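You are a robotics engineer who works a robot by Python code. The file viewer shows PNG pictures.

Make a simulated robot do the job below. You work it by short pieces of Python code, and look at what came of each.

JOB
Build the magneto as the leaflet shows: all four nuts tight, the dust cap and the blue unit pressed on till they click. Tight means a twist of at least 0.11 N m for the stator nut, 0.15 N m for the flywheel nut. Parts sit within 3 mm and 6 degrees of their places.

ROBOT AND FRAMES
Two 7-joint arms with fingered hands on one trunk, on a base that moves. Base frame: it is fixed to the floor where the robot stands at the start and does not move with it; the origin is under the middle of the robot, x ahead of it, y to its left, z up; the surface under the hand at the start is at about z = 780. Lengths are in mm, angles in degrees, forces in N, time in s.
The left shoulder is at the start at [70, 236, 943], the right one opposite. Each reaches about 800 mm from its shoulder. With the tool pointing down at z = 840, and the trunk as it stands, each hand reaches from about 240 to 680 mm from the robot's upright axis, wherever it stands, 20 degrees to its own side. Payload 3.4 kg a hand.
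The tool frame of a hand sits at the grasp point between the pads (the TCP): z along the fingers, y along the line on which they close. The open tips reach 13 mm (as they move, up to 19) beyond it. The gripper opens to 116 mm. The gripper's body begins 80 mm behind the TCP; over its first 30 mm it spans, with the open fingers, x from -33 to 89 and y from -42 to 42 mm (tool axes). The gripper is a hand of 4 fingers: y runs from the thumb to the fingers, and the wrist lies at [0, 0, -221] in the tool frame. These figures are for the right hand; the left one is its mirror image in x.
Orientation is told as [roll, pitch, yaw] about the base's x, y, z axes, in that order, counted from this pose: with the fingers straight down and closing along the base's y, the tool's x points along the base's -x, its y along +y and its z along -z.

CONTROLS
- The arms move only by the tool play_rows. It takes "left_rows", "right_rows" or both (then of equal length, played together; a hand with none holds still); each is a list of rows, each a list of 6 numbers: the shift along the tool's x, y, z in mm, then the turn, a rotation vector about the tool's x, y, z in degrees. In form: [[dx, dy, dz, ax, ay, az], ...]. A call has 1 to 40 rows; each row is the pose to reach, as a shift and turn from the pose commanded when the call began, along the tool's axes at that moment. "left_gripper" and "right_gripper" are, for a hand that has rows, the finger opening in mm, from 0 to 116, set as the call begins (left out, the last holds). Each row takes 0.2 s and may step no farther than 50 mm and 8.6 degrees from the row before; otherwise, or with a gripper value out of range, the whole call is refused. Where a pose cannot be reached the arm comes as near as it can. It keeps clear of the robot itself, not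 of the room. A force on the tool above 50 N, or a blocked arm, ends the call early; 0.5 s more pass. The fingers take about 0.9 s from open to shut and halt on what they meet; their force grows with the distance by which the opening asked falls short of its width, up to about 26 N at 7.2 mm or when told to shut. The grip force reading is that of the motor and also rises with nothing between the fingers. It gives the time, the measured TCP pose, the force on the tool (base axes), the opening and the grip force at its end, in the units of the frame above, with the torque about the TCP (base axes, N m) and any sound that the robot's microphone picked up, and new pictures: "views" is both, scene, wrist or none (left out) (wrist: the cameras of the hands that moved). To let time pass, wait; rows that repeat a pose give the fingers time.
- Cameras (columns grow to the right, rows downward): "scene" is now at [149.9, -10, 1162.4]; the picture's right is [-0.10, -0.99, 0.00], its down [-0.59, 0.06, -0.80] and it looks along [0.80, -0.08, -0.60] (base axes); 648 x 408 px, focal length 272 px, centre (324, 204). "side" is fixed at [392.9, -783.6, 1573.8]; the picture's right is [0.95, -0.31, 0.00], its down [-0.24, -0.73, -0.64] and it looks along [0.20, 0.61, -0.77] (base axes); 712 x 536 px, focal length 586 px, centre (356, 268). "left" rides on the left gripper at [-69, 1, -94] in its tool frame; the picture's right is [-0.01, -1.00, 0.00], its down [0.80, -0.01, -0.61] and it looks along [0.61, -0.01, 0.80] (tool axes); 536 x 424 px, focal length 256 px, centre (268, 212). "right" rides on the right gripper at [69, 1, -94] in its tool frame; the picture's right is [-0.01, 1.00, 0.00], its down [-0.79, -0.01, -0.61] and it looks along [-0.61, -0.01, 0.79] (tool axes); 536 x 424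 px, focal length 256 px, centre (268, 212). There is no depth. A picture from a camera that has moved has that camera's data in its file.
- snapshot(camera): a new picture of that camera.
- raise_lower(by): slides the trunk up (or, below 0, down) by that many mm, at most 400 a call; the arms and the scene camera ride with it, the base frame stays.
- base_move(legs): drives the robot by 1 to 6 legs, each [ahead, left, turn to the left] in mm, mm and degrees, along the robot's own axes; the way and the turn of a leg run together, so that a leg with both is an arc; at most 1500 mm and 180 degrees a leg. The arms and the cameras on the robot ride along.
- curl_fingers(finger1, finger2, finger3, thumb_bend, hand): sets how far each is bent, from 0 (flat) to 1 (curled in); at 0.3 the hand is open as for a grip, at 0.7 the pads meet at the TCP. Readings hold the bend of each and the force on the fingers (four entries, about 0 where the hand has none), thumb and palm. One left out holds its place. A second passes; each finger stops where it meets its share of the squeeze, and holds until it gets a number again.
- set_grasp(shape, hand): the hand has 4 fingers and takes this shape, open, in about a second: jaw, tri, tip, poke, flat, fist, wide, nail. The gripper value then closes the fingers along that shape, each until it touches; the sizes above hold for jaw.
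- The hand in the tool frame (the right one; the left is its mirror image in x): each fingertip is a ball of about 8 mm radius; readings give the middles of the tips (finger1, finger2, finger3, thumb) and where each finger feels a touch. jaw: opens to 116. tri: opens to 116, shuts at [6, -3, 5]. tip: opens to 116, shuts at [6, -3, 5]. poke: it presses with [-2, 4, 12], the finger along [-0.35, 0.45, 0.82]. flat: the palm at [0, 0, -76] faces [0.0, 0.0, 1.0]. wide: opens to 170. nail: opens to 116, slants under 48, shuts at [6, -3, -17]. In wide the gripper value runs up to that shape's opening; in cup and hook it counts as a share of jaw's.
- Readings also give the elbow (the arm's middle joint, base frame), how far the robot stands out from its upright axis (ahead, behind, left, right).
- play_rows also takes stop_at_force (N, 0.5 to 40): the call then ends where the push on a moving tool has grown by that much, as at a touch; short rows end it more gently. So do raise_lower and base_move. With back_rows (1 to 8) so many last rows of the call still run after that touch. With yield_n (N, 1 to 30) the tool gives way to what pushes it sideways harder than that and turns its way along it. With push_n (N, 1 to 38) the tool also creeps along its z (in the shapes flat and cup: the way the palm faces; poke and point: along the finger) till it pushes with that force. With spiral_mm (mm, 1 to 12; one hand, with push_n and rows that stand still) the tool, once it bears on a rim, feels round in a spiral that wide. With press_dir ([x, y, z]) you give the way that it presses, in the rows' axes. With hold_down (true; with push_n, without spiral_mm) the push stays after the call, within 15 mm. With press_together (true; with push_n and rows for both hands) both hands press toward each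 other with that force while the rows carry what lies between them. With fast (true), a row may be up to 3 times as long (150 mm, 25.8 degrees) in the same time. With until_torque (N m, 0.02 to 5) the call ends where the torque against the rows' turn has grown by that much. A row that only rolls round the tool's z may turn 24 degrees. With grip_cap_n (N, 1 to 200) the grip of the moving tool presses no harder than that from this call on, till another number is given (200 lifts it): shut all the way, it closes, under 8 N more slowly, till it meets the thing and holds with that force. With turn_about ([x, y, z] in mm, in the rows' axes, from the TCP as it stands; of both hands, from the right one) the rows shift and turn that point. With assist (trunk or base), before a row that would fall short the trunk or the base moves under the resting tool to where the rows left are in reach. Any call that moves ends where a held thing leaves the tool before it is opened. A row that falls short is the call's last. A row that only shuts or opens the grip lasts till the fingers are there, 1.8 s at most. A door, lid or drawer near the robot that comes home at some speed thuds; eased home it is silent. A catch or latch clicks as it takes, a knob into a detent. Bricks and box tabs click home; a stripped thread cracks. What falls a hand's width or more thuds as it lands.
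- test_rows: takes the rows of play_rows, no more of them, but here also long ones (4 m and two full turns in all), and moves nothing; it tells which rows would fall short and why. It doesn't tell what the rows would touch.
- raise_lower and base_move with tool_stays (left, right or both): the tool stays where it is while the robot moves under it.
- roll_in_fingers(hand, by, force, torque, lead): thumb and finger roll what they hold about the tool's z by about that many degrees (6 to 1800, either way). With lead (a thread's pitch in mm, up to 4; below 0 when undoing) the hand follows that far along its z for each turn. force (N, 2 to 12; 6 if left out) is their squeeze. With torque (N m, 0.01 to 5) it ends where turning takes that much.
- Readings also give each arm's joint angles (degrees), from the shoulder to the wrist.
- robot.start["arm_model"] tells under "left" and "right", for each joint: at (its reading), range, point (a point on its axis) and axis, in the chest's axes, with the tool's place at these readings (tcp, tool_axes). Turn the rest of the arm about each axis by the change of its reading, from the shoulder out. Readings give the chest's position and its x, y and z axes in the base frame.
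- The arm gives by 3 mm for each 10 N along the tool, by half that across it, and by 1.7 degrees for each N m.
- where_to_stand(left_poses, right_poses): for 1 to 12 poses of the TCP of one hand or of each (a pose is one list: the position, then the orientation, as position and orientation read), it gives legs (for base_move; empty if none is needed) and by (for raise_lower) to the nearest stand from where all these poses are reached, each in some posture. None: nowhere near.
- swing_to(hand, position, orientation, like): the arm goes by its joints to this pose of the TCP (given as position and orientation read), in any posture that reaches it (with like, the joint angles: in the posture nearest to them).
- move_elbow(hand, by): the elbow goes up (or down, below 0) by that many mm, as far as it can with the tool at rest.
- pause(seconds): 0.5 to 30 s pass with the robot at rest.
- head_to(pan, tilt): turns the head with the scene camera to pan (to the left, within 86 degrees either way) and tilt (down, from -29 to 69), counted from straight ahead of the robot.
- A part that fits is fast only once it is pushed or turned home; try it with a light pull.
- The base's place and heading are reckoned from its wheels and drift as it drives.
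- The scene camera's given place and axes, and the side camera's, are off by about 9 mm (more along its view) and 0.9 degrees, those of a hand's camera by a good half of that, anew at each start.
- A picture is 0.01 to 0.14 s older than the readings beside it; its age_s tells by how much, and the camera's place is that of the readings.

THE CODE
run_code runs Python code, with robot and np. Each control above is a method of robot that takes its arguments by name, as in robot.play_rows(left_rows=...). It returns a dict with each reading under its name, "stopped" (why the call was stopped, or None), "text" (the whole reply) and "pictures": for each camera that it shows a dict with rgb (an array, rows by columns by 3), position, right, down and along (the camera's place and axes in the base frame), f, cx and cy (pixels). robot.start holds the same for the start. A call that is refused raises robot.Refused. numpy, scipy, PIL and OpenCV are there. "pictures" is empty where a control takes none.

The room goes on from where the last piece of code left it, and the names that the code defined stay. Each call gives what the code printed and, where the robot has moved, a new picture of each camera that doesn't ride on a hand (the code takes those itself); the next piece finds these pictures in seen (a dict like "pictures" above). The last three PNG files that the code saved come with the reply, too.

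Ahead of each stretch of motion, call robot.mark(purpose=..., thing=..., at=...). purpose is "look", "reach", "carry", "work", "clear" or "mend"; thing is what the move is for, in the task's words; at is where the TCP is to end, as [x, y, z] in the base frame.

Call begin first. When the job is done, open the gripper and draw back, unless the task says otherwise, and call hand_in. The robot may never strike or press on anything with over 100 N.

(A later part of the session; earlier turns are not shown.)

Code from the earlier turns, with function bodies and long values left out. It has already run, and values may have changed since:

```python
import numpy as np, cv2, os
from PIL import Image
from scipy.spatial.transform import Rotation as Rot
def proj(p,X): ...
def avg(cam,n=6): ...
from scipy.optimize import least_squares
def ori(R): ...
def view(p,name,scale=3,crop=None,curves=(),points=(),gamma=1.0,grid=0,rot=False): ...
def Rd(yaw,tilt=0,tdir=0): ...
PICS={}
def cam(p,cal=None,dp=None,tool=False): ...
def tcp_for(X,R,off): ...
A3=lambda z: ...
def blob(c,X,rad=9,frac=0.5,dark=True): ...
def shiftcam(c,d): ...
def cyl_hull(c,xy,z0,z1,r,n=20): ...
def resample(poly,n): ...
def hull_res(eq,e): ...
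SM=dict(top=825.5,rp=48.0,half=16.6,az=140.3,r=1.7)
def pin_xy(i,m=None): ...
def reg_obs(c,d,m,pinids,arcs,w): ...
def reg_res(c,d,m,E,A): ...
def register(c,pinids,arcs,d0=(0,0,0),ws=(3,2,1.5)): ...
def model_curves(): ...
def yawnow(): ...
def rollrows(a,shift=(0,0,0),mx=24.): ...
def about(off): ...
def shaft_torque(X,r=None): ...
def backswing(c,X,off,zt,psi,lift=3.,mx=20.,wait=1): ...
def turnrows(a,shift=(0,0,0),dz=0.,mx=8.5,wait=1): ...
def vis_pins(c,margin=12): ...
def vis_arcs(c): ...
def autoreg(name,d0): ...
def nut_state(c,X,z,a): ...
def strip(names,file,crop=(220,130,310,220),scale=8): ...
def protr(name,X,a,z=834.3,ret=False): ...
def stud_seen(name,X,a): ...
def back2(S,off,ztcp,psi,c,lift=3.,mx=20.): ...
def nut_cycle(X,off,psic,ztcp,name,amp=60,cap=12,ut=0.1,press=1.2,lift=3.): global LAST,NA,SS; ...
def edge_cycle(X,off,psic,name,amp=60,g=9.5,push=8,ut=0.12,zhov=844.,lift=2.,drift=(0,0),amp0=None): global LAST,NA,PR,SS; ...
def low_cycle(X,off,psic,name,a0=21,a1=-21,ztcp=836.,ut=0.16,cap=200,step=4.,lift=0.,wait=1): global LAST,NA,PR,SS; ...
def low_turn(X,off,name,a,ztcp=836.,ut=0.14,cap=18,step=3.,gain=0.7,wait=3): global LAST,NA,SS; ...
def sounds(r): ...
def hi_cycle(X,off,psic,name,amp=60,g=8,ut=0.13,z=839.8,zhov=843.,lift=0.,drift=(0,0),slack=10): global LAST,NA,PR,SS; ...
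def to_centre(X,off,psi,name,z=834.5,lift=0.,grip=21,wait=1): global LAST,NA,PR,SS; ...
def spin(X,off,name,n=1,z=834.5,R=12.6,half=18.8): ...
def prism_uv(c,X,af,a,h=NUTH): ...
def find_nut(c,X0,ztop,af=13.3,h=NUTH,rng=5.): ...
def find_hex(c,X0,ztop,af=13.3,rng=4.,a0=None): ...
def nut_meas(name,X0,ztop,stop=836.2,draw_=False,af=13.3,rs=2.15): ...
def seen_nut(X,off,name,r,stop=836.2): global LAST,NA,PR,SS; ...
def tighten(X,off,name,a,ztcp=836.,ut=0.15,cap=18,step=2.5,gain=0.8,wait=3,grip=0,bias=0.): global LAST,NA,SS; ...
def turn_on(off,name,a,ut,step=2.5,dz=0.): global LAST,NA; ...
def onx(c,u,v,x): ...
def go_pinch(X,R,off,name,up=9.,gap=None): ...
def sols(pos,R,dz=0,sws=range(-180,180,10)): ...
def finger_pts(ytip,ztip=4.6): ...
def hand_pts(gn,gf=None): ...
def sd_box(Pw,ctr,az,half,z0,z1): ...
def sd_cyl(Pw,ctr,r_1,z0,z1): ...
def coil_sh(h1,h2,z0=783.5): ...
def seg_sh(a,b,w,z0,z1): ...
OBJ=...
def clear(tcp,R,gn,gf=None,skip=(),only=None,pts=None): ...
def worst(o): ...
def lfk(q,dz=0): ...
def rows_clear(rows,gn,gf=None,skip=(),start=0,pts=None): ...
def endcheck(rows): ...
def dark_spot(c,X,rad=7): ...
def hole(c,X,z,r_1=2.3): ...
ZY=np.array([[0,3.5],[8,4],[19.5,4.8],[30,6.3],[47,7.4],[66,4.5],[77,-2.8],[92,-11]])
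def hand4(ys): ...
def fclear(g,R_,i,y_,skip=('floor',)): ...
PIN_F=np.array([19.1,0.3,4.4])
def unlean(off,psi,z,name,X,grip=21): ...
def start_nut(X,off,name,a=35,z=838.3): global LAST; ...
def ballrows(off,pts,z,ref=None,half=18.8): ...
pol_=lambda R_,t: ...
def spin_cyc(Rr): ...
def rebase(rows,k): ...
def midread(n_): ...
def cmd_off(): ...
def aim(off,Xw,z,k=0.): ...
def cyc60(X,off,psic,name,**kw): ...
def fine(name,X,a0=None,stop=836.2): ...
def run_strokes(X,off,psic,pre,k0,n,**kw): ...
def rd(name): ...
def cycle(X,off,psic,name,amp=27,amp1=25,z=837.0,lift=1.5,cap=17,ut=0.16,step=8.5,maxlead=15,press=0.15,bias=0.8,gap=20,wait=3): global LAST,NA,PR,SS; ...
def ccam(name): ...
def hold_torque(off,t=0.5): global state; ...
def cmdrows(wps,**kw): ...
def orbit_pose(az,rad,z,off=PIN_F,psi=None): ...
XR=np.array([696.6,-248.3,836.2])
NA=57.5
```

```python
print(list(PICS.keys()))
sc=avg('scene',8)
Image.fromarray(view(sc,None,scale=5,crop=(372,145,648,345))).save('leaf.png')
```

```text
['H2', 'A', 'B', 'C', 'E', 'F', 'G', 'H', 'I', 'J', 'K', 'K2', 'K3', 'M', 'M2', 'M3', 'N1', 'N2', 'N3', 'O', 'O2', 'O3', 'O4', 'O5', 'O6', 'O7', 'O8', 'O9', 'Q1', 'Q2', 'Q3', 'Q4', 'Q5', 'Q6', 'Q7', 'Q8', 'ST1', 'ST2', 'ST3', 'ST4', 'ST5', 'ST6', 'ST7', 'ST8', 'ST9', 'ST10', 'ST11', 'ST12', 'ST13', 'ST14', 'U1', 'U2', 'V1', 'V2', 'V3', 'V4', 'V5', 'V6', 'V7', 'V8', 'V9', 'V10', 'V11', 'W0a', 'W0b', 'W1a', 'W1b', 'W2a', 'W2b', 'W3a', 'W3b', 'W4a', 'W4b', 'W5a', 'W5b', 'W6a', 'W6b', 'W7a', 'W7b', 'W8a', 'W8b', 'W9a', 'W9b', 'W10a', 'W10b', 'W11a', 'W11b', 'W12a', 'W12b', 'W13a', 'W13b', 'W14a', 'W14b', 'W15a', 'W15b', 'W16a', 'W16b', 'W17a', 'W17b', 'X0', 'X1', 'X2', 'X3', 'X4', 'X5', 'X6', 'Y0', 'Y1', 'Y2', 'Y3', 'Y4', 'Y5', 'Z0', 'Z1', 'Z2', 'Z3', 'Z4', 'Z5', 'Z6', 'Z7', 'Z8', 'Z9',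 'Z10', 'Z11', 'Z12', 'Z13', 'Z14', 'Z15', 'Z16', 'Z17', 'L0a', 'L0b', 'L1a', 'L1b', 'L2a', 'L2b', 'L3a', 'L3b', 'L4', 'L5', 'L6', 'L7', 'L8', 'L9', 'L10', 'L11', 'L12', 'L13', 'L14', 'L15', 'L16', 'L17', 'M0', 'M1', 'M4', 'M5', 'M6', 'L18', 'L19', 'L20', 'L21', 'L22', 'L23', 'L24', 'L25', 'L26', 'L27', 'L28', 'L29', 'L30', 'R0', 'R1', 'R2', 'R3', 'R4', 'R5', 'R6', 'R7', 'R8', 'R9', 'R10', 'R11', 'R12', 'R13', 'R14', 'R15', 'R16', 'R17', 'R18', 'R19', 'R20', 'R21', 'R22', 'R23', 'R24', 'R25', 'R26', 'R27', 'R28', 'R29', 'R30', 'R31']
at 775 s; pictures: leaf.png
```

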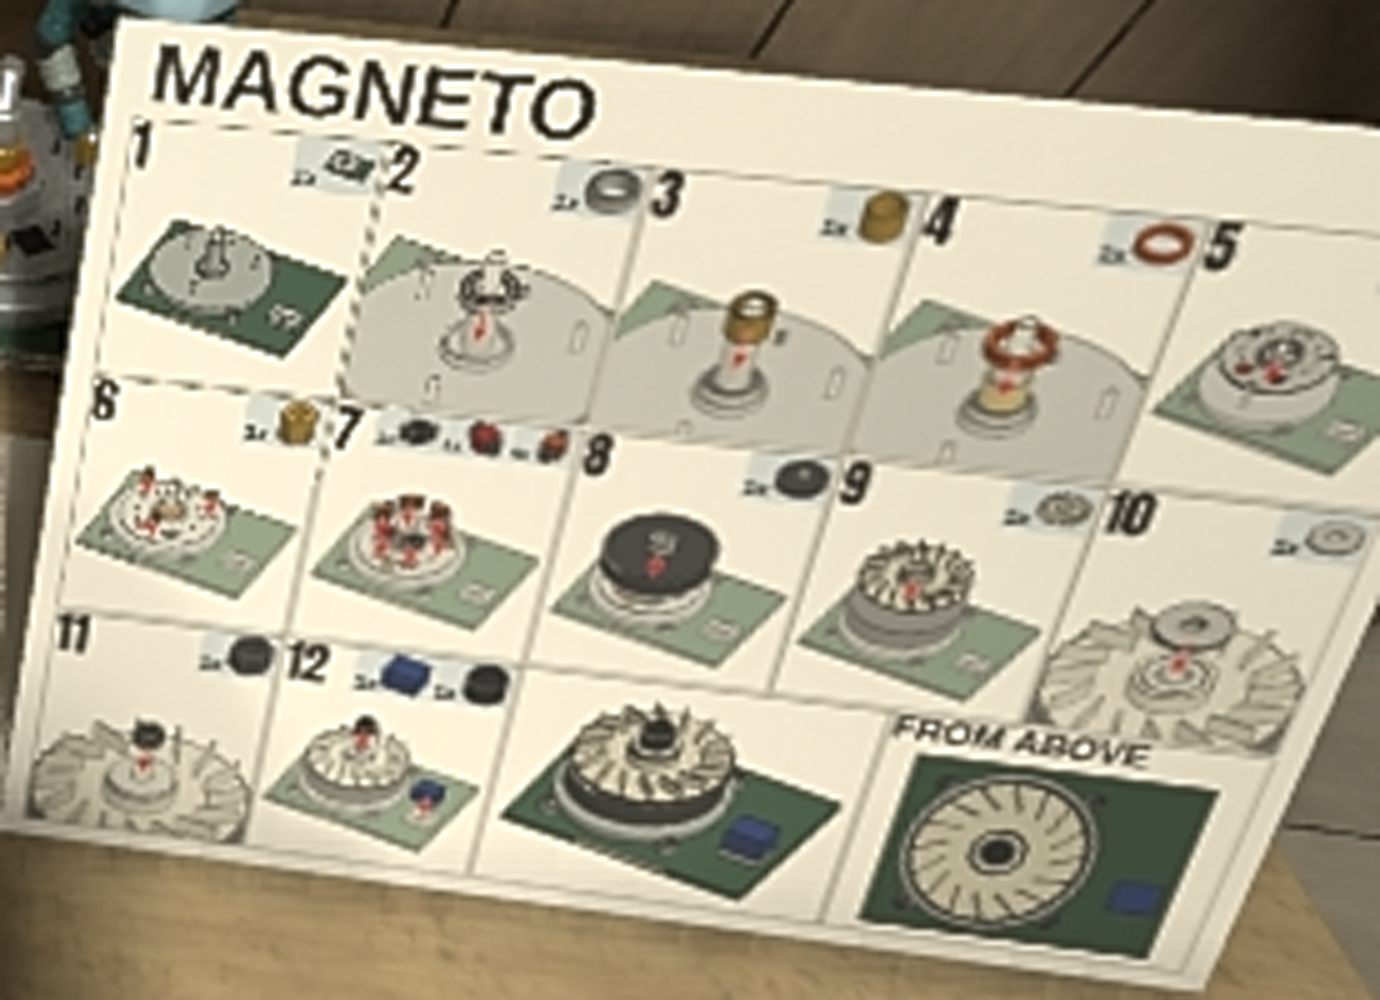

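```python
COIL={'red':((504.5,177.5),(504,150)),'black':((735.7,12.3),(709.4,4.7)),'o1':((736.9,277.4),(733,305)),'o2':((729.2,83.8),(703.2,90.9)),'o3':((649.7,32.7),(624.4,42.3)),'o4':((475,58),(475,58))}
def best_views(X,n=6,marg=30):
    out=[]
    for k,p in PICS.items():
        try: c=cam(p)
        except Exception: continue
        if c['rgb'].shape[1]!=536: continue
        d=(np.array(X)-c['position'])@c['along']
        if d<20: continue
        u,v=proj(c,X)
        if marg<u<536-marg and marg<v<424-marg: out.append((round(float(d)),k,int(u),int(v)))
    return sorted(out)[:n]
def tiles(items,file,half=32,size=300,k=4,gamma=0.6):
    ims=[]
    for nm,X in items:
        c=cam(PICS[nm]);d=(np.array(X)-c['position'])@c['along'];u,v=proj(c,X);h=half*c['f']/d
        M=np.array([[2*h/size,0,u-h-0.5],[0,2*h/size,v-h-0.5]]);im=cv2.warpAffine(c['rgb'],M,(size,size),flags=cv2.INTER_CUBIC|cv2.WARP_INVERSE_MAP)
        im=(255*(im/255.)**gamma).astype(np.uint8);cv2.putText(im,nm,(5,20),0,0.6,(255,255,0),2);ims.append(im)
    while len(ims)%k: ims.append(np.zeros_like(ims[0]))
    Image.fromarray(np.vstack([np.hstack(ims[i:i+k]) for i in range(0,len(ims),k)])).save(file)
it=[]
for k,(a,b) in COIL.items():
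    X=np.r_[(np.array(a)+b)/2,795];bv=best_views(X,12);print(k,bv)
    it+=[(bv[i][1],X) for i in (0,2,5,9) if i<len(bv)]
tiles(it[:12],'a.png');tiles(it[12:],'b.png')
```

```text
red [(133, 'V3', 350, 209), (136, 'V2', 348, 209), (145, 'V1', 347, 176), (172, 'U1', 338, 181), (172, 'U2', 338, 181), (182, 'Y0', 268, 272), (186, 'Y2', 271, 257), (187, 'Y1', 270, 257), (244, 'G', 330, 379), (246, 'F', 330, 377), (253, 'E', 328, 367), (255, 'O2', 357, 384)]
black [(150, 'Z4', 297, 303), (150, 'Z5', 297, 303), (170, 'Z3', 294, 282), (199, 'Z0', 293, 236), (199, 'Z1', 293, 236), (199, 'Z2', 293, 236), (200, 'H', 73, 101), (227, 'B', 373, 165), (227, 'W2b', 79, 295), (228, 'W12b', 80, 293), (230, 'V11', 82, 292), (230, 'W0b', 83, 292)]
o1 [(88, 'G', 292, 78), (90, 'F', 293, 78), (97, 'E', 289, 74), (161, 'C', 317, 117), (170, 'O2', 64, 309), (184, 'ST4', 87, 393), (185, 'O', 83, 284), (188, 'M', 235, 262), (390, 'W10b', 83, 393), (390, 'W11b', 83, 393), (390, 'W4b', 85, 393), (391, 'W9b', 85, 393)]
o2 [(121, 'O2', 376, 203), (126, 'Z4', 252, 175), (126, 'Z5', 252, 176), (136, 'O', 368, 182), (146, 'Z3', 256, 169), (155, 'Z0', 253, 145), (155, 'Z1', 253, 146), (155, 'Z2', 253, 146), (221, 'B', 285, 157), (234, 'M', 430, 361), (250, 'C', 446, 269), (273, 'W2b', 90, 338)]
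o3 [(146, 'Z4', 141, 293), (146, 'Z5', 141, 293), (148, 'O2', 498, 264), (163, 'O', 480, 241), (166, 'Z3', 156, 271), (196, 'Z0', 176, 233), (196, 'Z1', 176, 234), (196, 'Z2', 176, 234), (209, 'W3b', 35, 269), (213, 'W7b', 37, 260), (239, 'W13b', 114, 313), (242, 'J', 33, 219)]
o4 [(200, 'V3', 415, 271), (202, 'V2', 413, 270), (211, 'V1', 411, 245), (220, 'U1', 410, 260), (220, 'U2', 410, 260), (240, 'O2', 475, 372), (245, 'X0', 45, 321), (248, 'Y0', 255, 345), (249, 'V8', 46, 317), (249, 'X1', 48, 323), (249, 'X2', 46, 319), (250, 'X3', 47, 322)]
at 775 s; pictures: a.png, b.png
```

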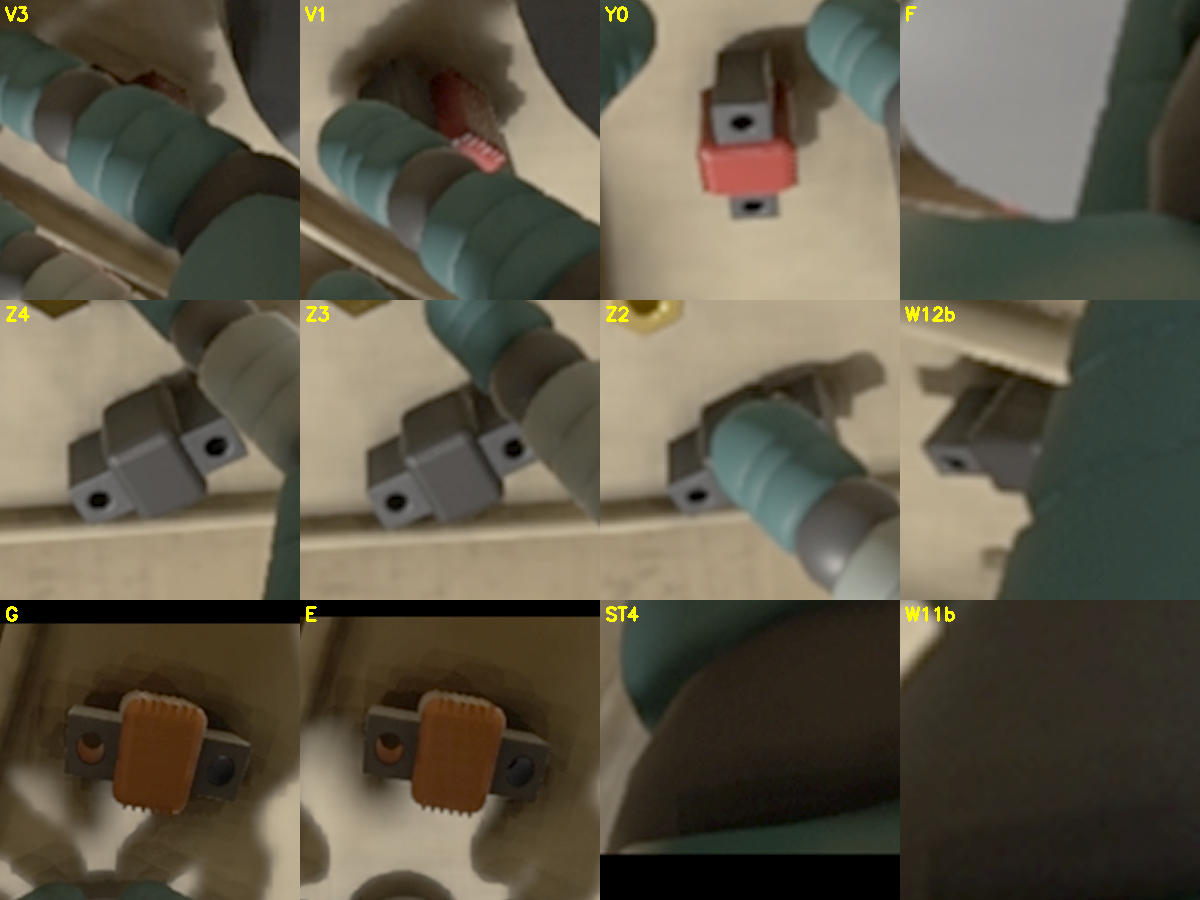

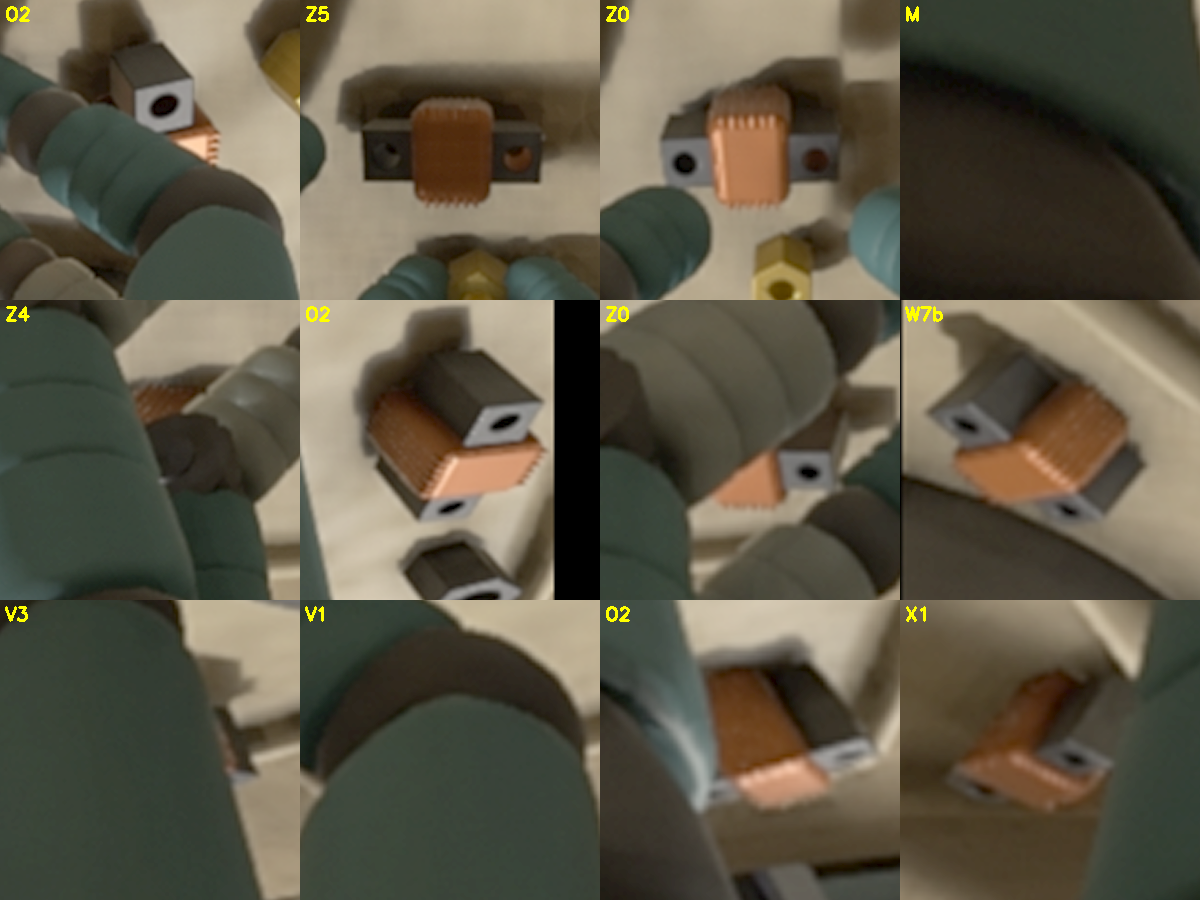

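```python
Xo1=np.r_[735,291.2,801];Xo2=np.r_[716.2,87.3,801]
tiles([('G',Xo1),('F',Xo1),('E',Xo1),('C',Xo1),('Z5',Xo2),('Z4',Xo2),('Z3',Xo2),('Z0',Xo2),('B',Xo2)],'a.png',half=24,size=430,k=3,gamma=0.5)
print(ZY)
print(finger_pts(13.5).round(1))
print(OBJ)
for nm,X in (('G',Xo1),('E',Xo1),('Z5',Xo2),('Z0',Xo2)):
    c=cam(PICS[nm]);print(nm,(c['position']-X).round(1))
```

```text
[[  0.    3.5]
 [  8.    4. ]
 [ 19.5   4.8]
 [ 30.    6.3]
 [ 47.    7.4]
 [ 66.    4.5]
 [ 77.   -2.8]
 [ 92.  -11. ]]
[[ 13.5   4.6   8. ]
 [ 15.6   1.8   8. ]
 [ 17.7  -1.    8. ]
 [ 19.9  -3.8   8. ]
 [ 22.   -6.5   8. ]
 [ 24.1  -9.3   8. ]
 [ 26.2 -12.1   9.5]
 [ 28.6 -15.3   9.5]
 [ 31.1 -18.5   9.5]
 [ 33.5 -21.7   9.5]
 [ 35.9 -24.8   9.5]
 [ 38.3 -28.    9.5]
 [ 40.8 -31.2   9.5]
 [ 43.4 -34.6  12.5]
 [ 41.5 -40.2  11.5]
 [ 39.6 -45.7  11.5]
 [ 37.8 -51.3  11.5]
 [ 35.9 -56.8  11.5]
 [ 34.1 -62.4  11.5]
 [ 32.2 -67.9  11.5]
 [ 30.4 -73.5  11.5]
 [ 28.5 -79.   11.5]]
{'o2': [('box', array([716.2 ,  87.35]), np.float64(164.72623639701033), (19.5, 5.6), 783.5, 802.0), ('box', array([716.2 ,  87.35]), np.float64(164.72623639701033), (8.0, 10.0), 783.5, 805.0)], 'black': [('box', array([722.55,   8.5 ]), np.float64(-163.88211356294937), (19.5, 5.6), 783.5, 802.0), ('box', array([722.55,   8.5 ]), np.float64(-163.88211356294937), (8.0, 10.0), 783.5, 805.0)], 'o3': [('box', array([637.05,  37.5 ]), np.float64(159.2209187030082), (19.5, 5.6), 783.5, 802.0), ('box', array([637.05,  37.5 ]), np.float64(159.2209187030082), (8.0, 10.0), 783.5, 805.0)], 'red': [('box', array([504.25, 163.75]), np.float64(-91.04162667600998), (19.5, 5.6), 783.5, 802.0), ('box', array([504.25, 163.75]), np.float64(-91.04162667600998), (8.0, 10.0), 783.5, 805.0)], 'o1': [('box', array([734.95, 291.2 ]), np.float64(98.04289423350525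), (19.5, 5.6), 783.5, 802.0), ('box', array([734.95, 291.2 ]), np.float64(98.04289423350525), (8.0, 10.0), 783.5, 805.0)], 'fly': [('cyl', (612, 161.6), 79, 783, 820), ('cyl', (612, 161.6), 18, 783, 840)], 'fan': [('cyl', (855, 41), 79, 783, 806)], 'fnut': [('cyl', (564.8, 34.1), 12, 783, 795)], 'rim': [('box', array([466. , 182.5]), np.float64(80.0493733120484), (np.float64(144.67636296230287), 2), 780, 793.7), ('box', array([683.,  -4.]), np.float64(-9.84582236785257), (np.float64(245.6175889467202), 2), 780, 793.7)], 'shaft': [('cyl', array([ 676.2, -190.6]), 6.3, 780, 897), ('cyl', array([ 676.2, -190.6]), 10, 780, 871), ('cyl', array([ 676.2, -190.6]), 13.3, 780, 850), ('cyl', array([ 676.2, -190.6]), 20, 780, 836), ('cyl', array([ 676.2, -190.6]), 26.8, 780, 829), ('cyl', array([ 676.2, -190.6]), 71.2, 780, 816.2)], 'pins': [('cyl', array([ 649.17, -150.28]), 1.8, 816, 825.5), ('cyl', array([ 631.67, -171.27]), 1.8, 816, 825.5), ('cyl', array([ 627.77, -193.85]), 1.8, 816, 825.5), ('cyl', array([ 637.19, -219.49]), 1.8, 816, 825.5), ('cyl', array([ 654.8 , -234.17]), 1.8, 816, 825.5), ('cyl', array([ 681.72, -238.83]), 1.8, 816, 825.5), ('cyl', array([ 703.23, -230.92]), 1.8, 816, 825.5), ('cyl', array([ 720.73, -209.93]), 1.8, 816, 825.5), ('cyl', array([ 724.63, -187.35]), 1.8, 816, 825.5), ('cyl', array([ 715.21, -161.71]), 1.8, 816, 825.5), ('cyl', array([ 697.6 , -147.03]), 1.8, 816, 825.5), ('cyl', array([ 670.68, -142.37]), 1.8, 816, 825.5)], 'nF': [('cyl', array([ 617.05, -181.15,  835.3 ]), 7.6, 816, 831.5), ('cyl', array([ 617.05, -181.15,  835.3 ]), 2.7, 816, 835.5)], 'nR': [('cyl', array([ 697.6, -248.2,  835.3]), 7.6, 816, 835.5)], 'nL': [('cyl', array([ 715. , -144.6,  835.3]), 7.6, 816, 835.5)], 'floor': [('cyl', (700, 100), 400, 700, 783.5)]}
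G [12.6 13.9 92.2]
E [ 13.1  14.  103.2]
Z5 [ 11.6  20.1 119.5]
Z0 [ 24.2  55.9 142.2]
at 775 s; pictures: a.png
```

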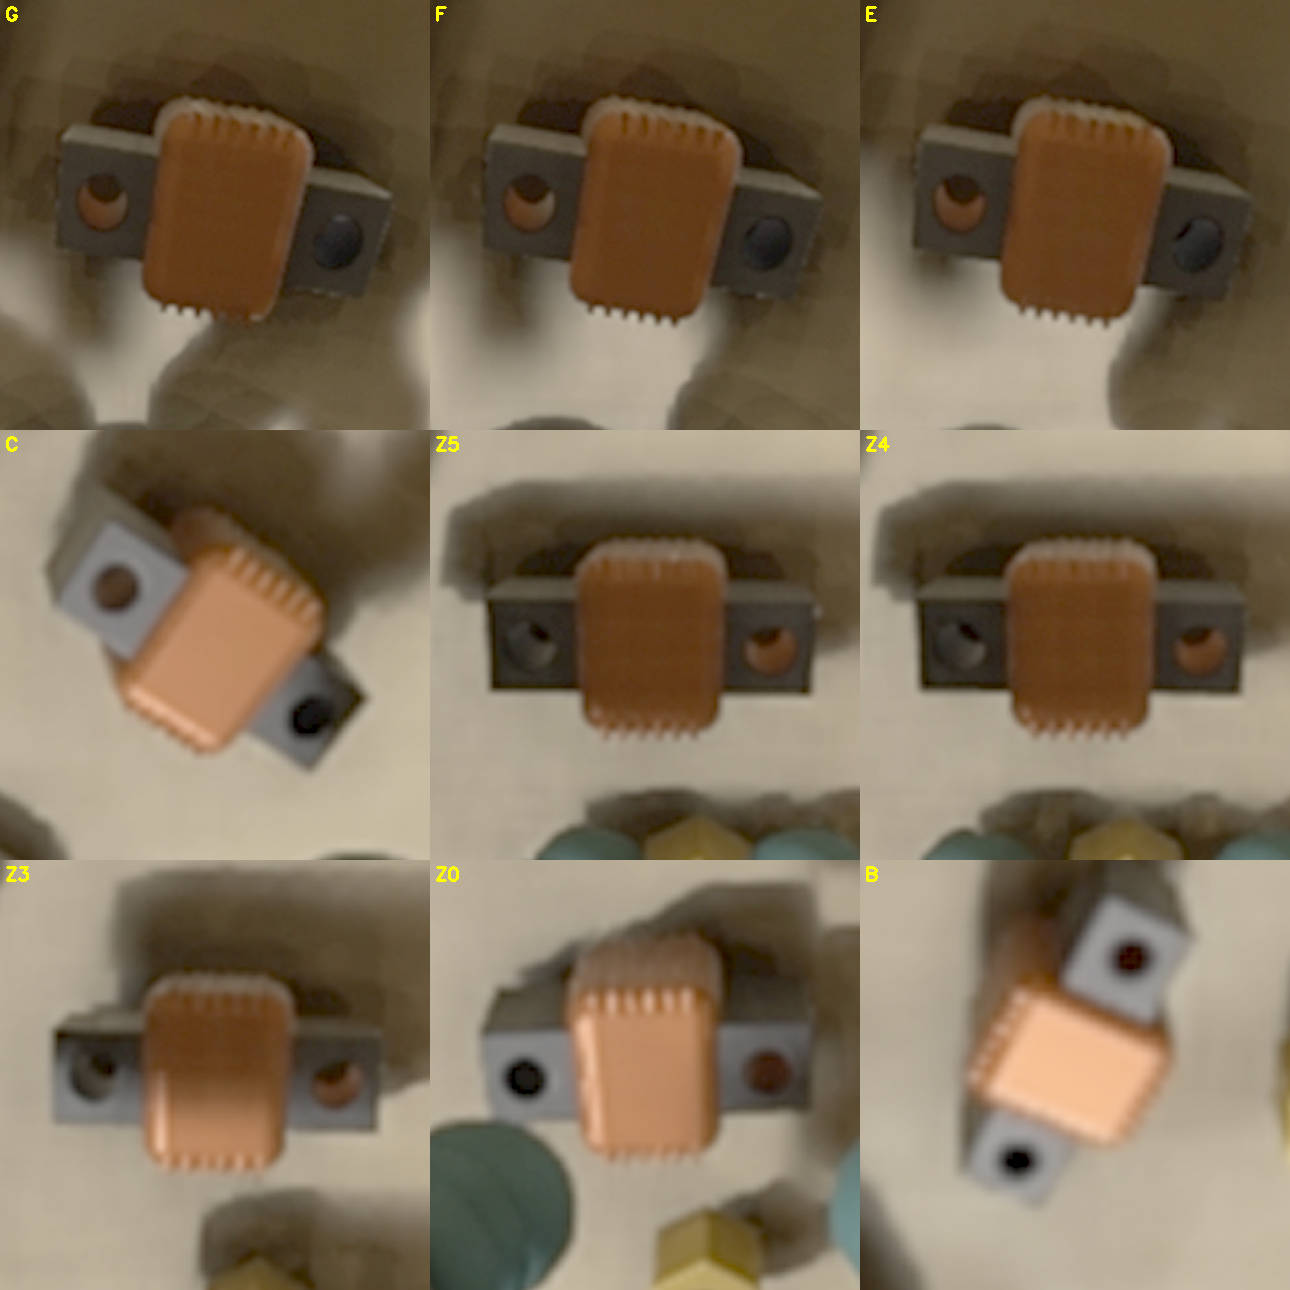

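```python
from scipy.ndimage import map_coordinates, gaussian_filter
CM=dict(L=18.6,W=5.25,H=18.,rh=2.6,s=13.65,bl=8.2,bw=10.2,bt=3.)
def coil_samples(m):
    L,W,Hc,rh,s=m['L'],m['W'],m['H'],m['rh'],m['s'];P=[];Tn=[];K=[]
    def seg(a,b,n,k):
        a=np.array(a,float);b=np.array(b,float)
        for t in np.linspace(0.15,0.85,n): P.append(a+(b-a)*t);Tn.append((b-a)/np.linalg.norm(b-a));K.append(k)
    for sx in (-1,1):
        for z_,k in ((0,1),(-Hc,3)):
            seg((sx*L,-W,z_),(sx*L,W,z_),8,k)
            for sy in (-1,1): seg((sx*8.5,sy*W,z_),(sx*L,sy*W,z_),7,k)
        for sy in (-1,1): seg((sx*L,sy*W,0),(sx*L,sy*W,-Hc),8,2)
        for a in np.linspace(0,2*np.pi,20,endpoint=False): P.append(np.array([sx*s+rh*np.cos(a),rh*np.sin(a),0]));Tn.append(np.array([-np.sin(a),np.cos(a),0]));K.append(0)
    return np.array(P),np.array(Tn),np.array(K)
def ray_box(P,o,lo,hi):
    d=o-P;d=np.where(np.abs(d)<1e-9,1e-9,d);t1=(np.array(lo)-P)/d;t2=(np.array(hi)-P)/d
    tn=np.minimum(t1,t2).max(1);tf=np.maximum(t1,t2).min(1);return (tf>np.maximum(tn,0))&(tn<1)
def hand_hidden(c,Pw,tp,marg=0.8):
    if tp is None: return np.zeros(len(Pw),bool)
    Hh=[]
    for t in tp:
        sg=1 if len(Hh)<2 else -1;f_=finger_pts(t[1]*sg,t[2]);Hh.append(np.c_[np.full(len(f_),t[0]),sg*f_[:,0],f_[:,1],f_[:,2]])
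    Hh=np.vstack(Hh);Cw=c['tcp']+Hh[:,:3]@c['R'].T;o=c['position'];d=Pw-o;l=np.linalg.norm(d,axis=1);d=d/l[:,None]
    t=np.clip((Cw-o)@d.T,0,l[None,:]);dist=np.linalg.norm(Cw[:,None,:]-o-t[...,None]*d[None],axis=2)
    return (dist<Hh[:,3:4]+marg).any(0)
def posem(p): return np.array(p[:3],float),Rot.from_euler('xyz',[p[4],p[5],p[3]],degrees=True).as_matrix()
def edge_obs(c,Pw,Tw,w,minc=2.0,sig=0.55):
    if 'sm' not in c: c['sm']=gaussian_filter(255*(c['rgb']/255.)**0.6,(sig,sig,0))
    im=c['sm'];q=proj(c,Pw);t=proj(c,Pw+0.1*Tw)-q;t/=np.linalg.norm(t,axis=1)[:,None]+1e-12;n=np.c_[-t[:,1],t[:,0]]
    s=np.arange(-w-0.5,w+0.51,0.25);V=0
    for e in (-0.6,0,0.6):
        Q=q[:,None,:]+s[None,:,None]*n[:,None,:]+e*t[:,None,:]-0.5
        V=V+np.stack([map_coordinates(im[...,k],[Q[...,1],Q[...,0]],order=3,prefilter=False,mode='nearest') for k in range(3)],-1)/3
    g=np.linalg.norm(V[:,2:]-V[:,:-2],axis=2)/0.5/1.732;s=s[1:-1]
    pk=(g[:,1:-1]>=g[:,:-2])&(g[:,1:-1]>=g[:,2:]);sc=np.where(pk,g[:,1:-1]*np.exp(-0.5*(s[1:-1]/(0.9*w))**2),0);j=sc.argmax(1)+1;i=np.arange(len(q))
    a,b,d=g[i,j-1],g[i,j],g[i,j+1];off=s[j]+0.25*0.5*(a-d)/np.minimum(a-2*b+d,-1e-9)
    ok=(sc.max(1)>0)&(b>minc)&(q[:,0]>3)&(q[:,0]<532)&(q[:,1]>3)&(q[:,1]<420)
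    return q+off[:,None]*n,n,ok,b
def coil_vis(c,p,m,tp):
    P,Tn,K=coil_samples(m);o,R_=posem(p);ol=R_.T@(c['position']-o);e=0.15
    hid=ray_box(P,ol,[-m['L']+e,-m['W']+e,-m['H']+e],[m['L']-e,m['W']-e,-e])|ray_box(P,ol,[-m['bl'],-m['bw'],-m['H']],[m['bl'],m['bw'],m['bt']])
    Pw=o+P@R_.T;return Pw,Tn@R_.T,K,~(hid|hand_hidden(c,Pw,tp))
def coil_obs(c,p,m,tp,w,kinds=(0,1,2,3)):
    Pw,Tw,K,v=coil_vis(c,p,m,tp);E,n,ok,b=edge_obs(c,Pw,Tw,w);i=np.where(ok&v&np.isin(K,kinds))[0];return i,E[i],n[i],np.minimum(b[i]/8,1)**0.5
def coil_res(c,p,m,ob):
    P,_,_=coil_samples(m);o,R_=posem(p);i,E,n,wt=ob;return ((proj(c,o+P[i]@R_.T)-E)*n).sum(1)*wt
def fit_coil(c,p0,tp,free=(0,1,3),ws=(3,2,1.5,1.2),m=None,prior=None,kinds=(0,1,2,3),quiet=False):
    m=m or CM;p=np.array(p0,float);free=list(free)
    for w in ws:
        ob=coil_obs(c,p,m,tp,w,kinds)
        def f(x):
            q=p.copy();q[free]=x;r_=coil_res(c,q,m,ob)
            return r_ if prior is None else np.r_[r_,0.3*(q-np.array(p0))/np.array(prior)]
        so=least_squares(f,p[free],loss='cauchy',f_scale=0.35);p[free]=so.x
    sd=np.sqrt(np.diag(np.linalg.pinv(so.jac.T@so.jac)))*0.35
    if not quiet: print('coil',p.round(2),'n',len(ob[0]),'med %.2f'%np.median(np.abs(so.fun)),'sd',sd.round(2))
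    return p
def coil_tile(c,p,tp,half=26,size=430,m=None,gamma=0.55,label='',extra=(),ctr=None):
    m=m or CM;o,R_=posem(p);X=o-[0,0,7] if ctr is None else np.array(ctr);d=(X-c['position'])@c['along'];u,v=proj(c,X);h=half*c['f']/d;k=2*h/size
    M=np.array([[k,0,u-h-0.5+k/2],[0,k,v-h-0.5+k/2]]);im=cv2.warpAffine(c['rgb'],M,(size,size),flags=cv2.INTER_CUBIC|cv2.WARP_INVERSE_MAP);im=(255*(im/255.)**gamma).astype(np.uint8)
    Pw,_,K,vis=coil_vis(c,p,m,tp)
    for q in (proj(c,Pw[vis])-[u-h,v-h])/k-0.5: cv2.circle(im,(int(round(q[0])),int(round(q[1]))),1,(0,255,0),-1)
    for cv in extra: cv2.polylines(im,[np.round(((proj(c,cv)-[u-h,v-h])/k-0.5)*16).astype(np.int32)],True,(255,0,255),1,cv2.LINE_AA,4)
    cv2.putText(im,label,(5,20),0,0.6,(255,255,0),2);return im
def sheet(ims,file,k=3):
    ims=list(ims);k=min(k,len(ims))
    while len(ims)%k: ims.append(np.zeros_like(ims[0]))
    Image.fromarray(np.vstack([np.hstack(ims[i:i+k]) for i in range(0,len(ims),k)])).save(file)
def coarse_coil(c,p0,tp,rng=4,arng=6,st=1.,ast=3.):
    if 'gm' not in c:
        g=gaussian_filter(255*(c['rgb']/255.)**0.6,(0.8,0.8,0));c['gm']=(np.gradient(g,axis=1),np.gradient(g,axis=0))
    gx,gy=c['gm'];Pw,Tw,K,v=coil_vis(c,p0,CM,tp);P,Tn,_=coil_samples(CM);v&=K<=1;best=(-1,)
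    for a in np.arange(-arng,arng+.1,ast):
        q=np.array(p0,float);q[3]+=a;o,R_=posem(q);W_=o+P[v]@R_.T;t=proj(c,W_+0.1*Tn[v]@R_.T)-proj(c,W_);t/=np.linalg.norm(t,axis=1)[:,None]
        for dx in np.arange(-rng,rng+.1,st):
            for dy in np.arange(-rng,rng+.1,st):
                uv=np.clip(np.floor(proj(c,W_+[dx,dy,0])).astype(int),0,[535,423]);s=np.minimum(np.linalg.norm(-t[:,1:2]*gx[uv[:,1],uv[:,0]]+t[:,0:1]*gy[uv[:,1],uv[:,0]],axis=1),25).mean()
                if s>best[0]: best=(s,q+[dx,dy,0,0,0,0])
    return best[1]
CP={k:np.r_[(np.array(a)+b)/2,801.5,np.degrees(np.arctan2(b[1]-a[1],b[0]-a[0])),0,0] for k,(a,b) in COIL.items()}
VS=[('G','o1'),('E','o1'),('C','o1'),('Z5','o2'),('Z0','o2'),('B','o2'),('O2','o3'),('W7b','o3'),('Z4','black'),('Z3','black'),('Y0','red'),('Y2','red')]
FT=[];ims=[]
for nm,k in VS:
    c=cam(PICS[nm]);tp=PICS[nm].get('tips');p=coarse_coil(c,CP[k],tp);print(nm,k,end=' ');p=fit_coil(c,p,tp,free=(0,1,2,3),kinds=(0,1,2));FT.append((c,p,tp));ims.append(coil_tile(c,p,tp,size=330,label=nm))
sheet(ims,'a.png',4)
```

```text
G o1 coil [735.74 290.4  801.32  92.16   0.     0.  ] n 60 med 0.28 sd [0.05 0.05 0.23 0.15]
E o1 coil [734.62 290.37 802.33  98.59   0.     0.  ] n 91 med 0.17 sd [0.03 0.03 0.2  0.09]
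C o1 coil [734.15 289.85 799.16  98.77   0.     0.  ] n 97 med 0.19 sd [0.07 0.17 0.51 0.16]
Z5 o2 coil [716.6   86.61 798.97 165.07   0.     0.  ] n 98 med 0.18 sd [0.05 0.07 0.33 0.14]
Z0 o2 coil [715.79  85.96 797.52 165.17   0.     0.  ] n 93 med 0.27 sd [0.11 0.18 0.47 0.29]
B o2 coil [716.54  87.58 798.56 166.32   0.     0.  ] n 103 med 0.43 sd [0.41 0.18 0.95 0.32]
O2 o3 coil [634.63  35.1  798.63 159.95   0.     0.  ] n 89 med 0.28 sd [0.66 0.26 0.39 0.29]
W7b o3 coil [638.53  43.49 798.16 157.86   0.     0.  ] n 95 med 0.26 sd [0.12 1.07 0.6  0.52]
Z4 black coil [ 723.15    6.32  799.94 -163.35    0.      0.  ] n 86 med 0.40 sd [0.06 0.31 0.41 0.35]
Z3 black coil [ 722.93    6.46  800.82 -164.65    0.      0.  ] n 62 med 0.36 sd [0.12 0.67 0.88 0.4 ]
Y0 red coil [504.09 164.2  799.14 -94.57   0.     0.  ] n 77 med 0.25 sd [0.12 0.75 0.63 0.25]
Y2 red coil [503.15 162.45 799.42 -92.01   0.     0.  ] n 34 med 0.17 sd [0.43 2.16 0.92 0.66]
at 775 s; pictures: a.png
```

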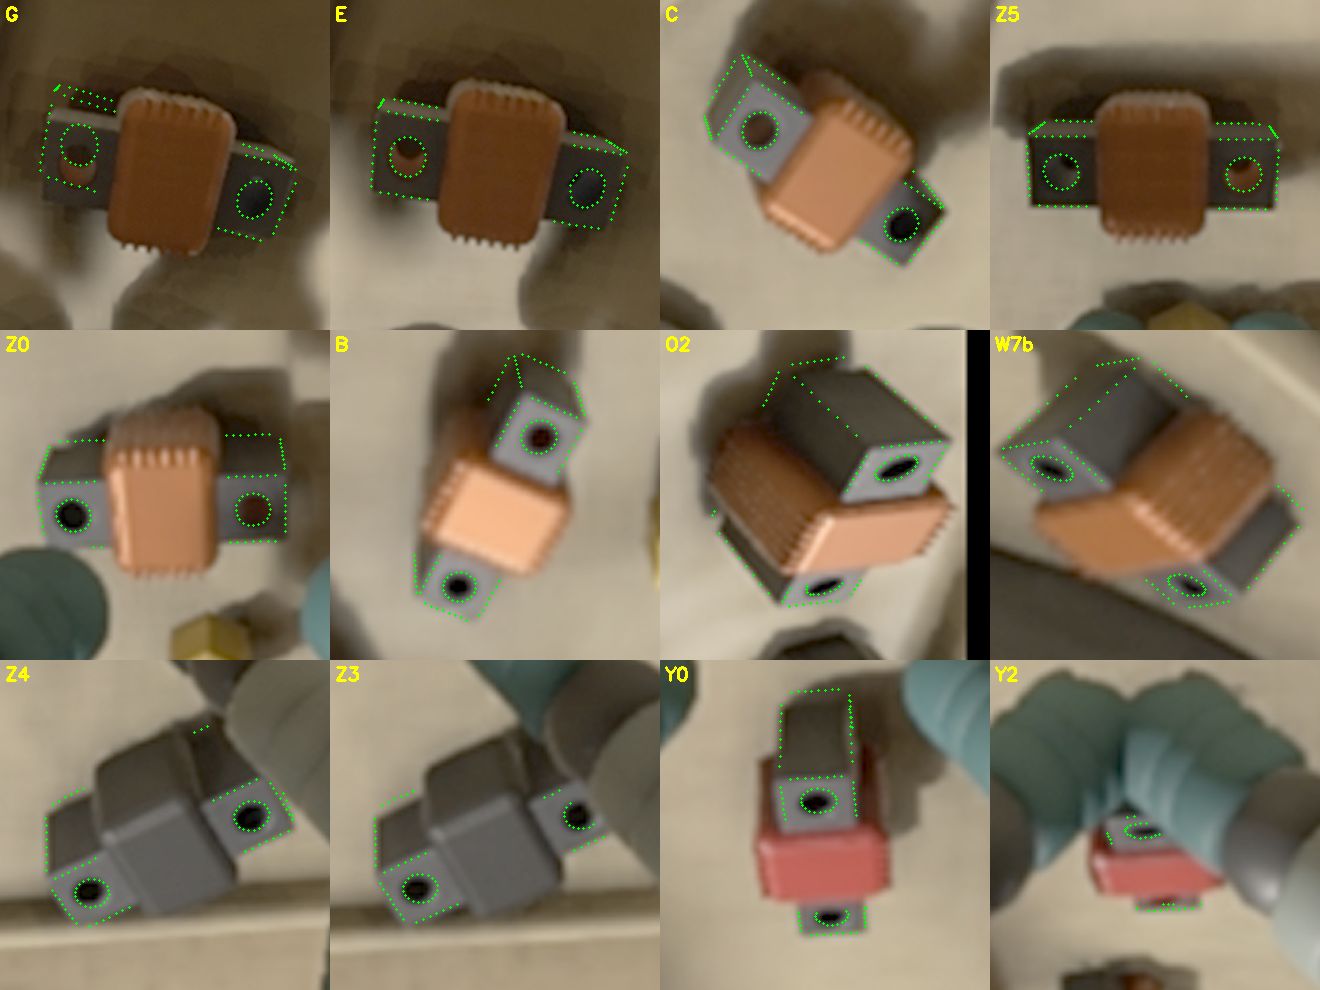

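```python
CM['H']=15.7;FT[0]=(FT[0][0],FT[1][1].copy(),FT[0][2]);use=[0,1,2,3,4,6,7,8,10];keys=['L','W','H','rh']
ps=[FT[i][1].copy() for i in use]
for w in (2.5,2,1.5,1.2):
    obs_=[coil_obs(FT[i][0],p,CM,FT[i][2],w) for i,p in zip(use,ps)]
    def f(x):
        m=dict(CM);m.update(zip(keys,x[:4]));return np.concatenate([coil_res(FT[i][0],np.r_[x[4+4*j:8+4*j],0,0],m,obs_[j]) for j,i in enumerate(use)])
    so=least_squares(f,np.r_[[CM[k] for k in keys],np.concatenate([p[:4] for p in ps])],loss='cauchy',f_scale=0.3);CM.update(zip(keys,map(float,so.x[:4])));ps=[np.r_[so.x[4+4*j:8+4*j],0,0] for j in range(len(use))]
    print(so.x[:4].round(2),np.median(np.abs(so.fun)).round(2))
for i,p in zip(use,ps): print(VS[i],p[:4].round(1))
def body_cv(p,bl,bw,bt):
    o,R_=posem(p);return o+np.array([[bl,bw,bt],[-bl,bw,bt],[-bl,-bw,bt],[bl,-bw,bt]])@R_.T
sheet([coil_tile(FT[i][0],p,FT[i][2],label=VS[i][0],extra=[body_cv(p,8,10,3),body_cv(p,8,10,-CM['H'])]) for i,p in zip(use,ps)],'a.png',3)
```

```text
[18.49  5.39 15.79  2.48] 0.26
[18.45  5.39 15.75  2.46] 0.24
[18.43  5.38 15.71  2.45] 0.24
[18.43  5.37 15.7   2.43] 0.23
('G', 'o1') [734.6 290.1 801.9  98.5]
('E', 'o1') [734.6 290.4 803.   98.4]
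('C', 'o1') [734.3 290.2 800.3  98.6]
('Z5', 'o2') [716.7  86.8 799.7 164.9]
('Z0', 'o2') [715.9  86.3 798.3 165.3]
('O2', 'o3') [634.5  35.  798.5 159.6]
('W7b', 'o3') [638.6  42.9 798.4 158.9]
('Z4', 'black') [ 723.1    6.3  799.7 -164.3]
('Y0', 'red') [504.1 164.8 799.6 -94.7]
at 775 s; pictures: a.png
```

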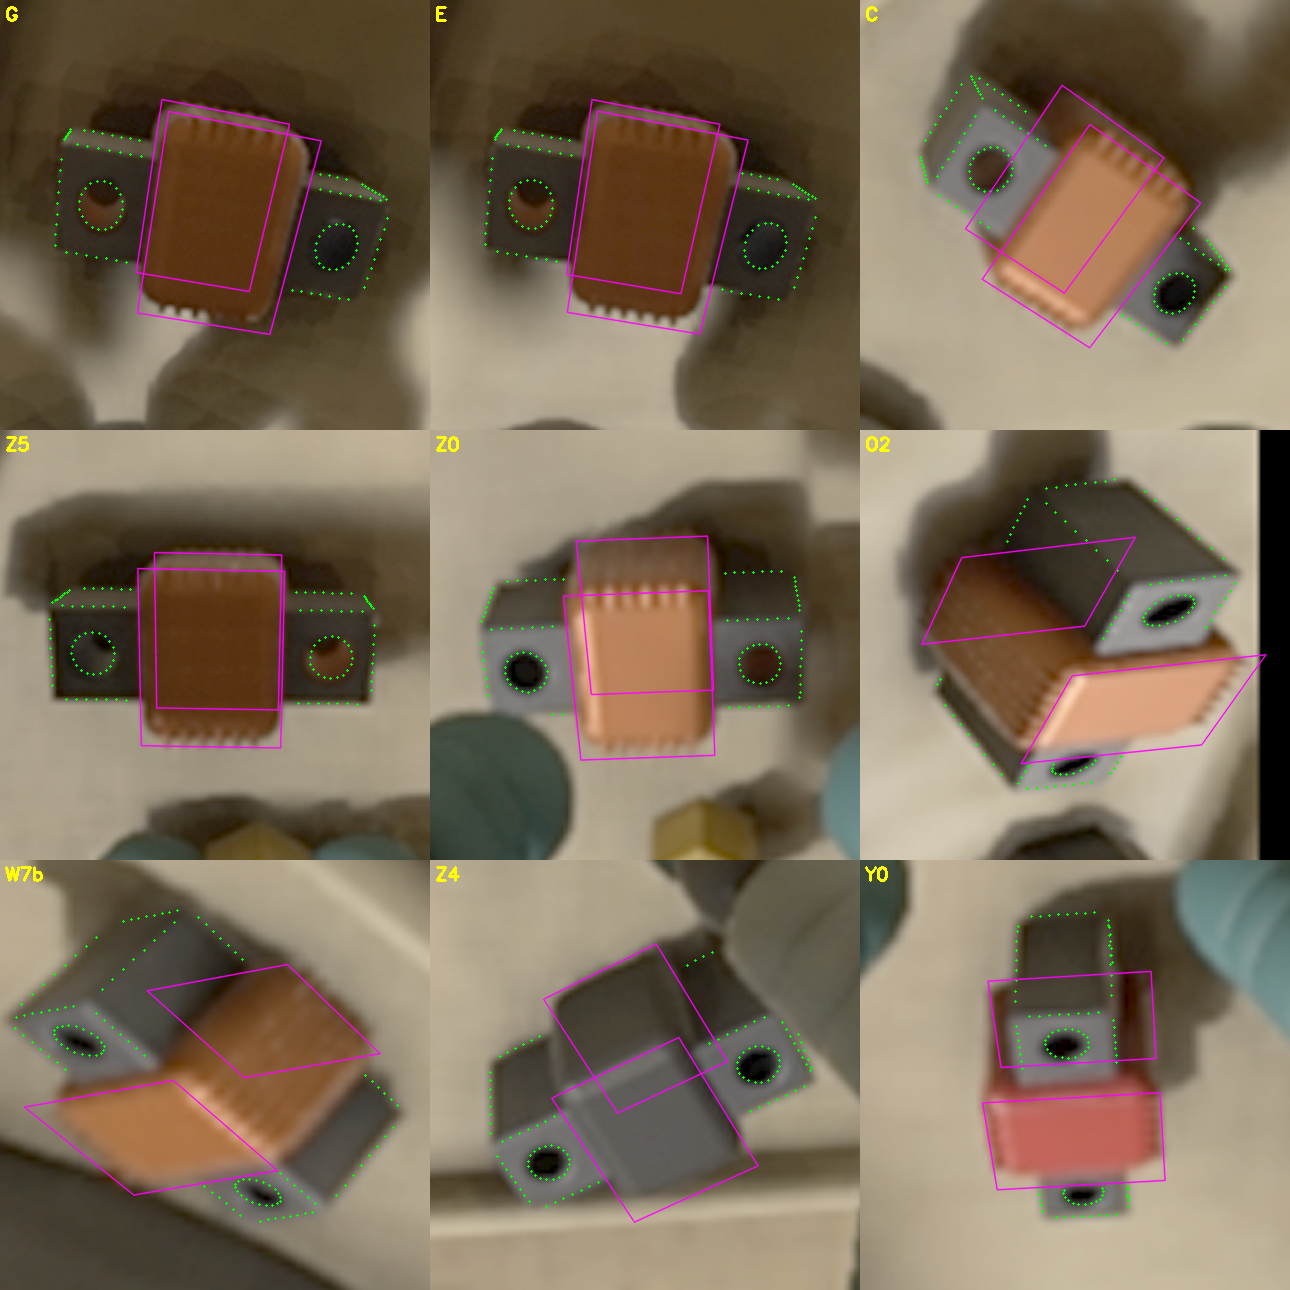

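```python
CM.update(bl=8.0,bw=9.7,bt=2.3)
print(SM)
ims=[]
for nm in ('R0','R31','M5','Z7'):
    c=cam(PICS[nm]);print(nm,c['tcp'].round(1),np.round(ori(c['R']),1));ims.append(view(c,None,scale=1.25,curves=model_curves(),gamma=0.6))
sheet(ims,'a.png',2)
```

```text
{'top': np.float64(825.3958810544872), 'rp': np.float64(48.541382973851725), 'half': np.float64(16.347394296924133), 'az': np.float64(140.18258790668017), 'r': np.float64(1.768310667640073)}
R0 [ 705.  -266.3  843.7] [ -0.1  -0.2 -65.1]
R31 [ 711.  -261.2  835.4] [  0.2  -0.1 -51.6]
M5 [ 729.6 -134.3  837. ] [ 0.1  0.4 38. ]
Z7 [ 722.8 -131.7  843.8] [ -0.1 -19.1  55.2]
at 775 s; pictures: a.png
```

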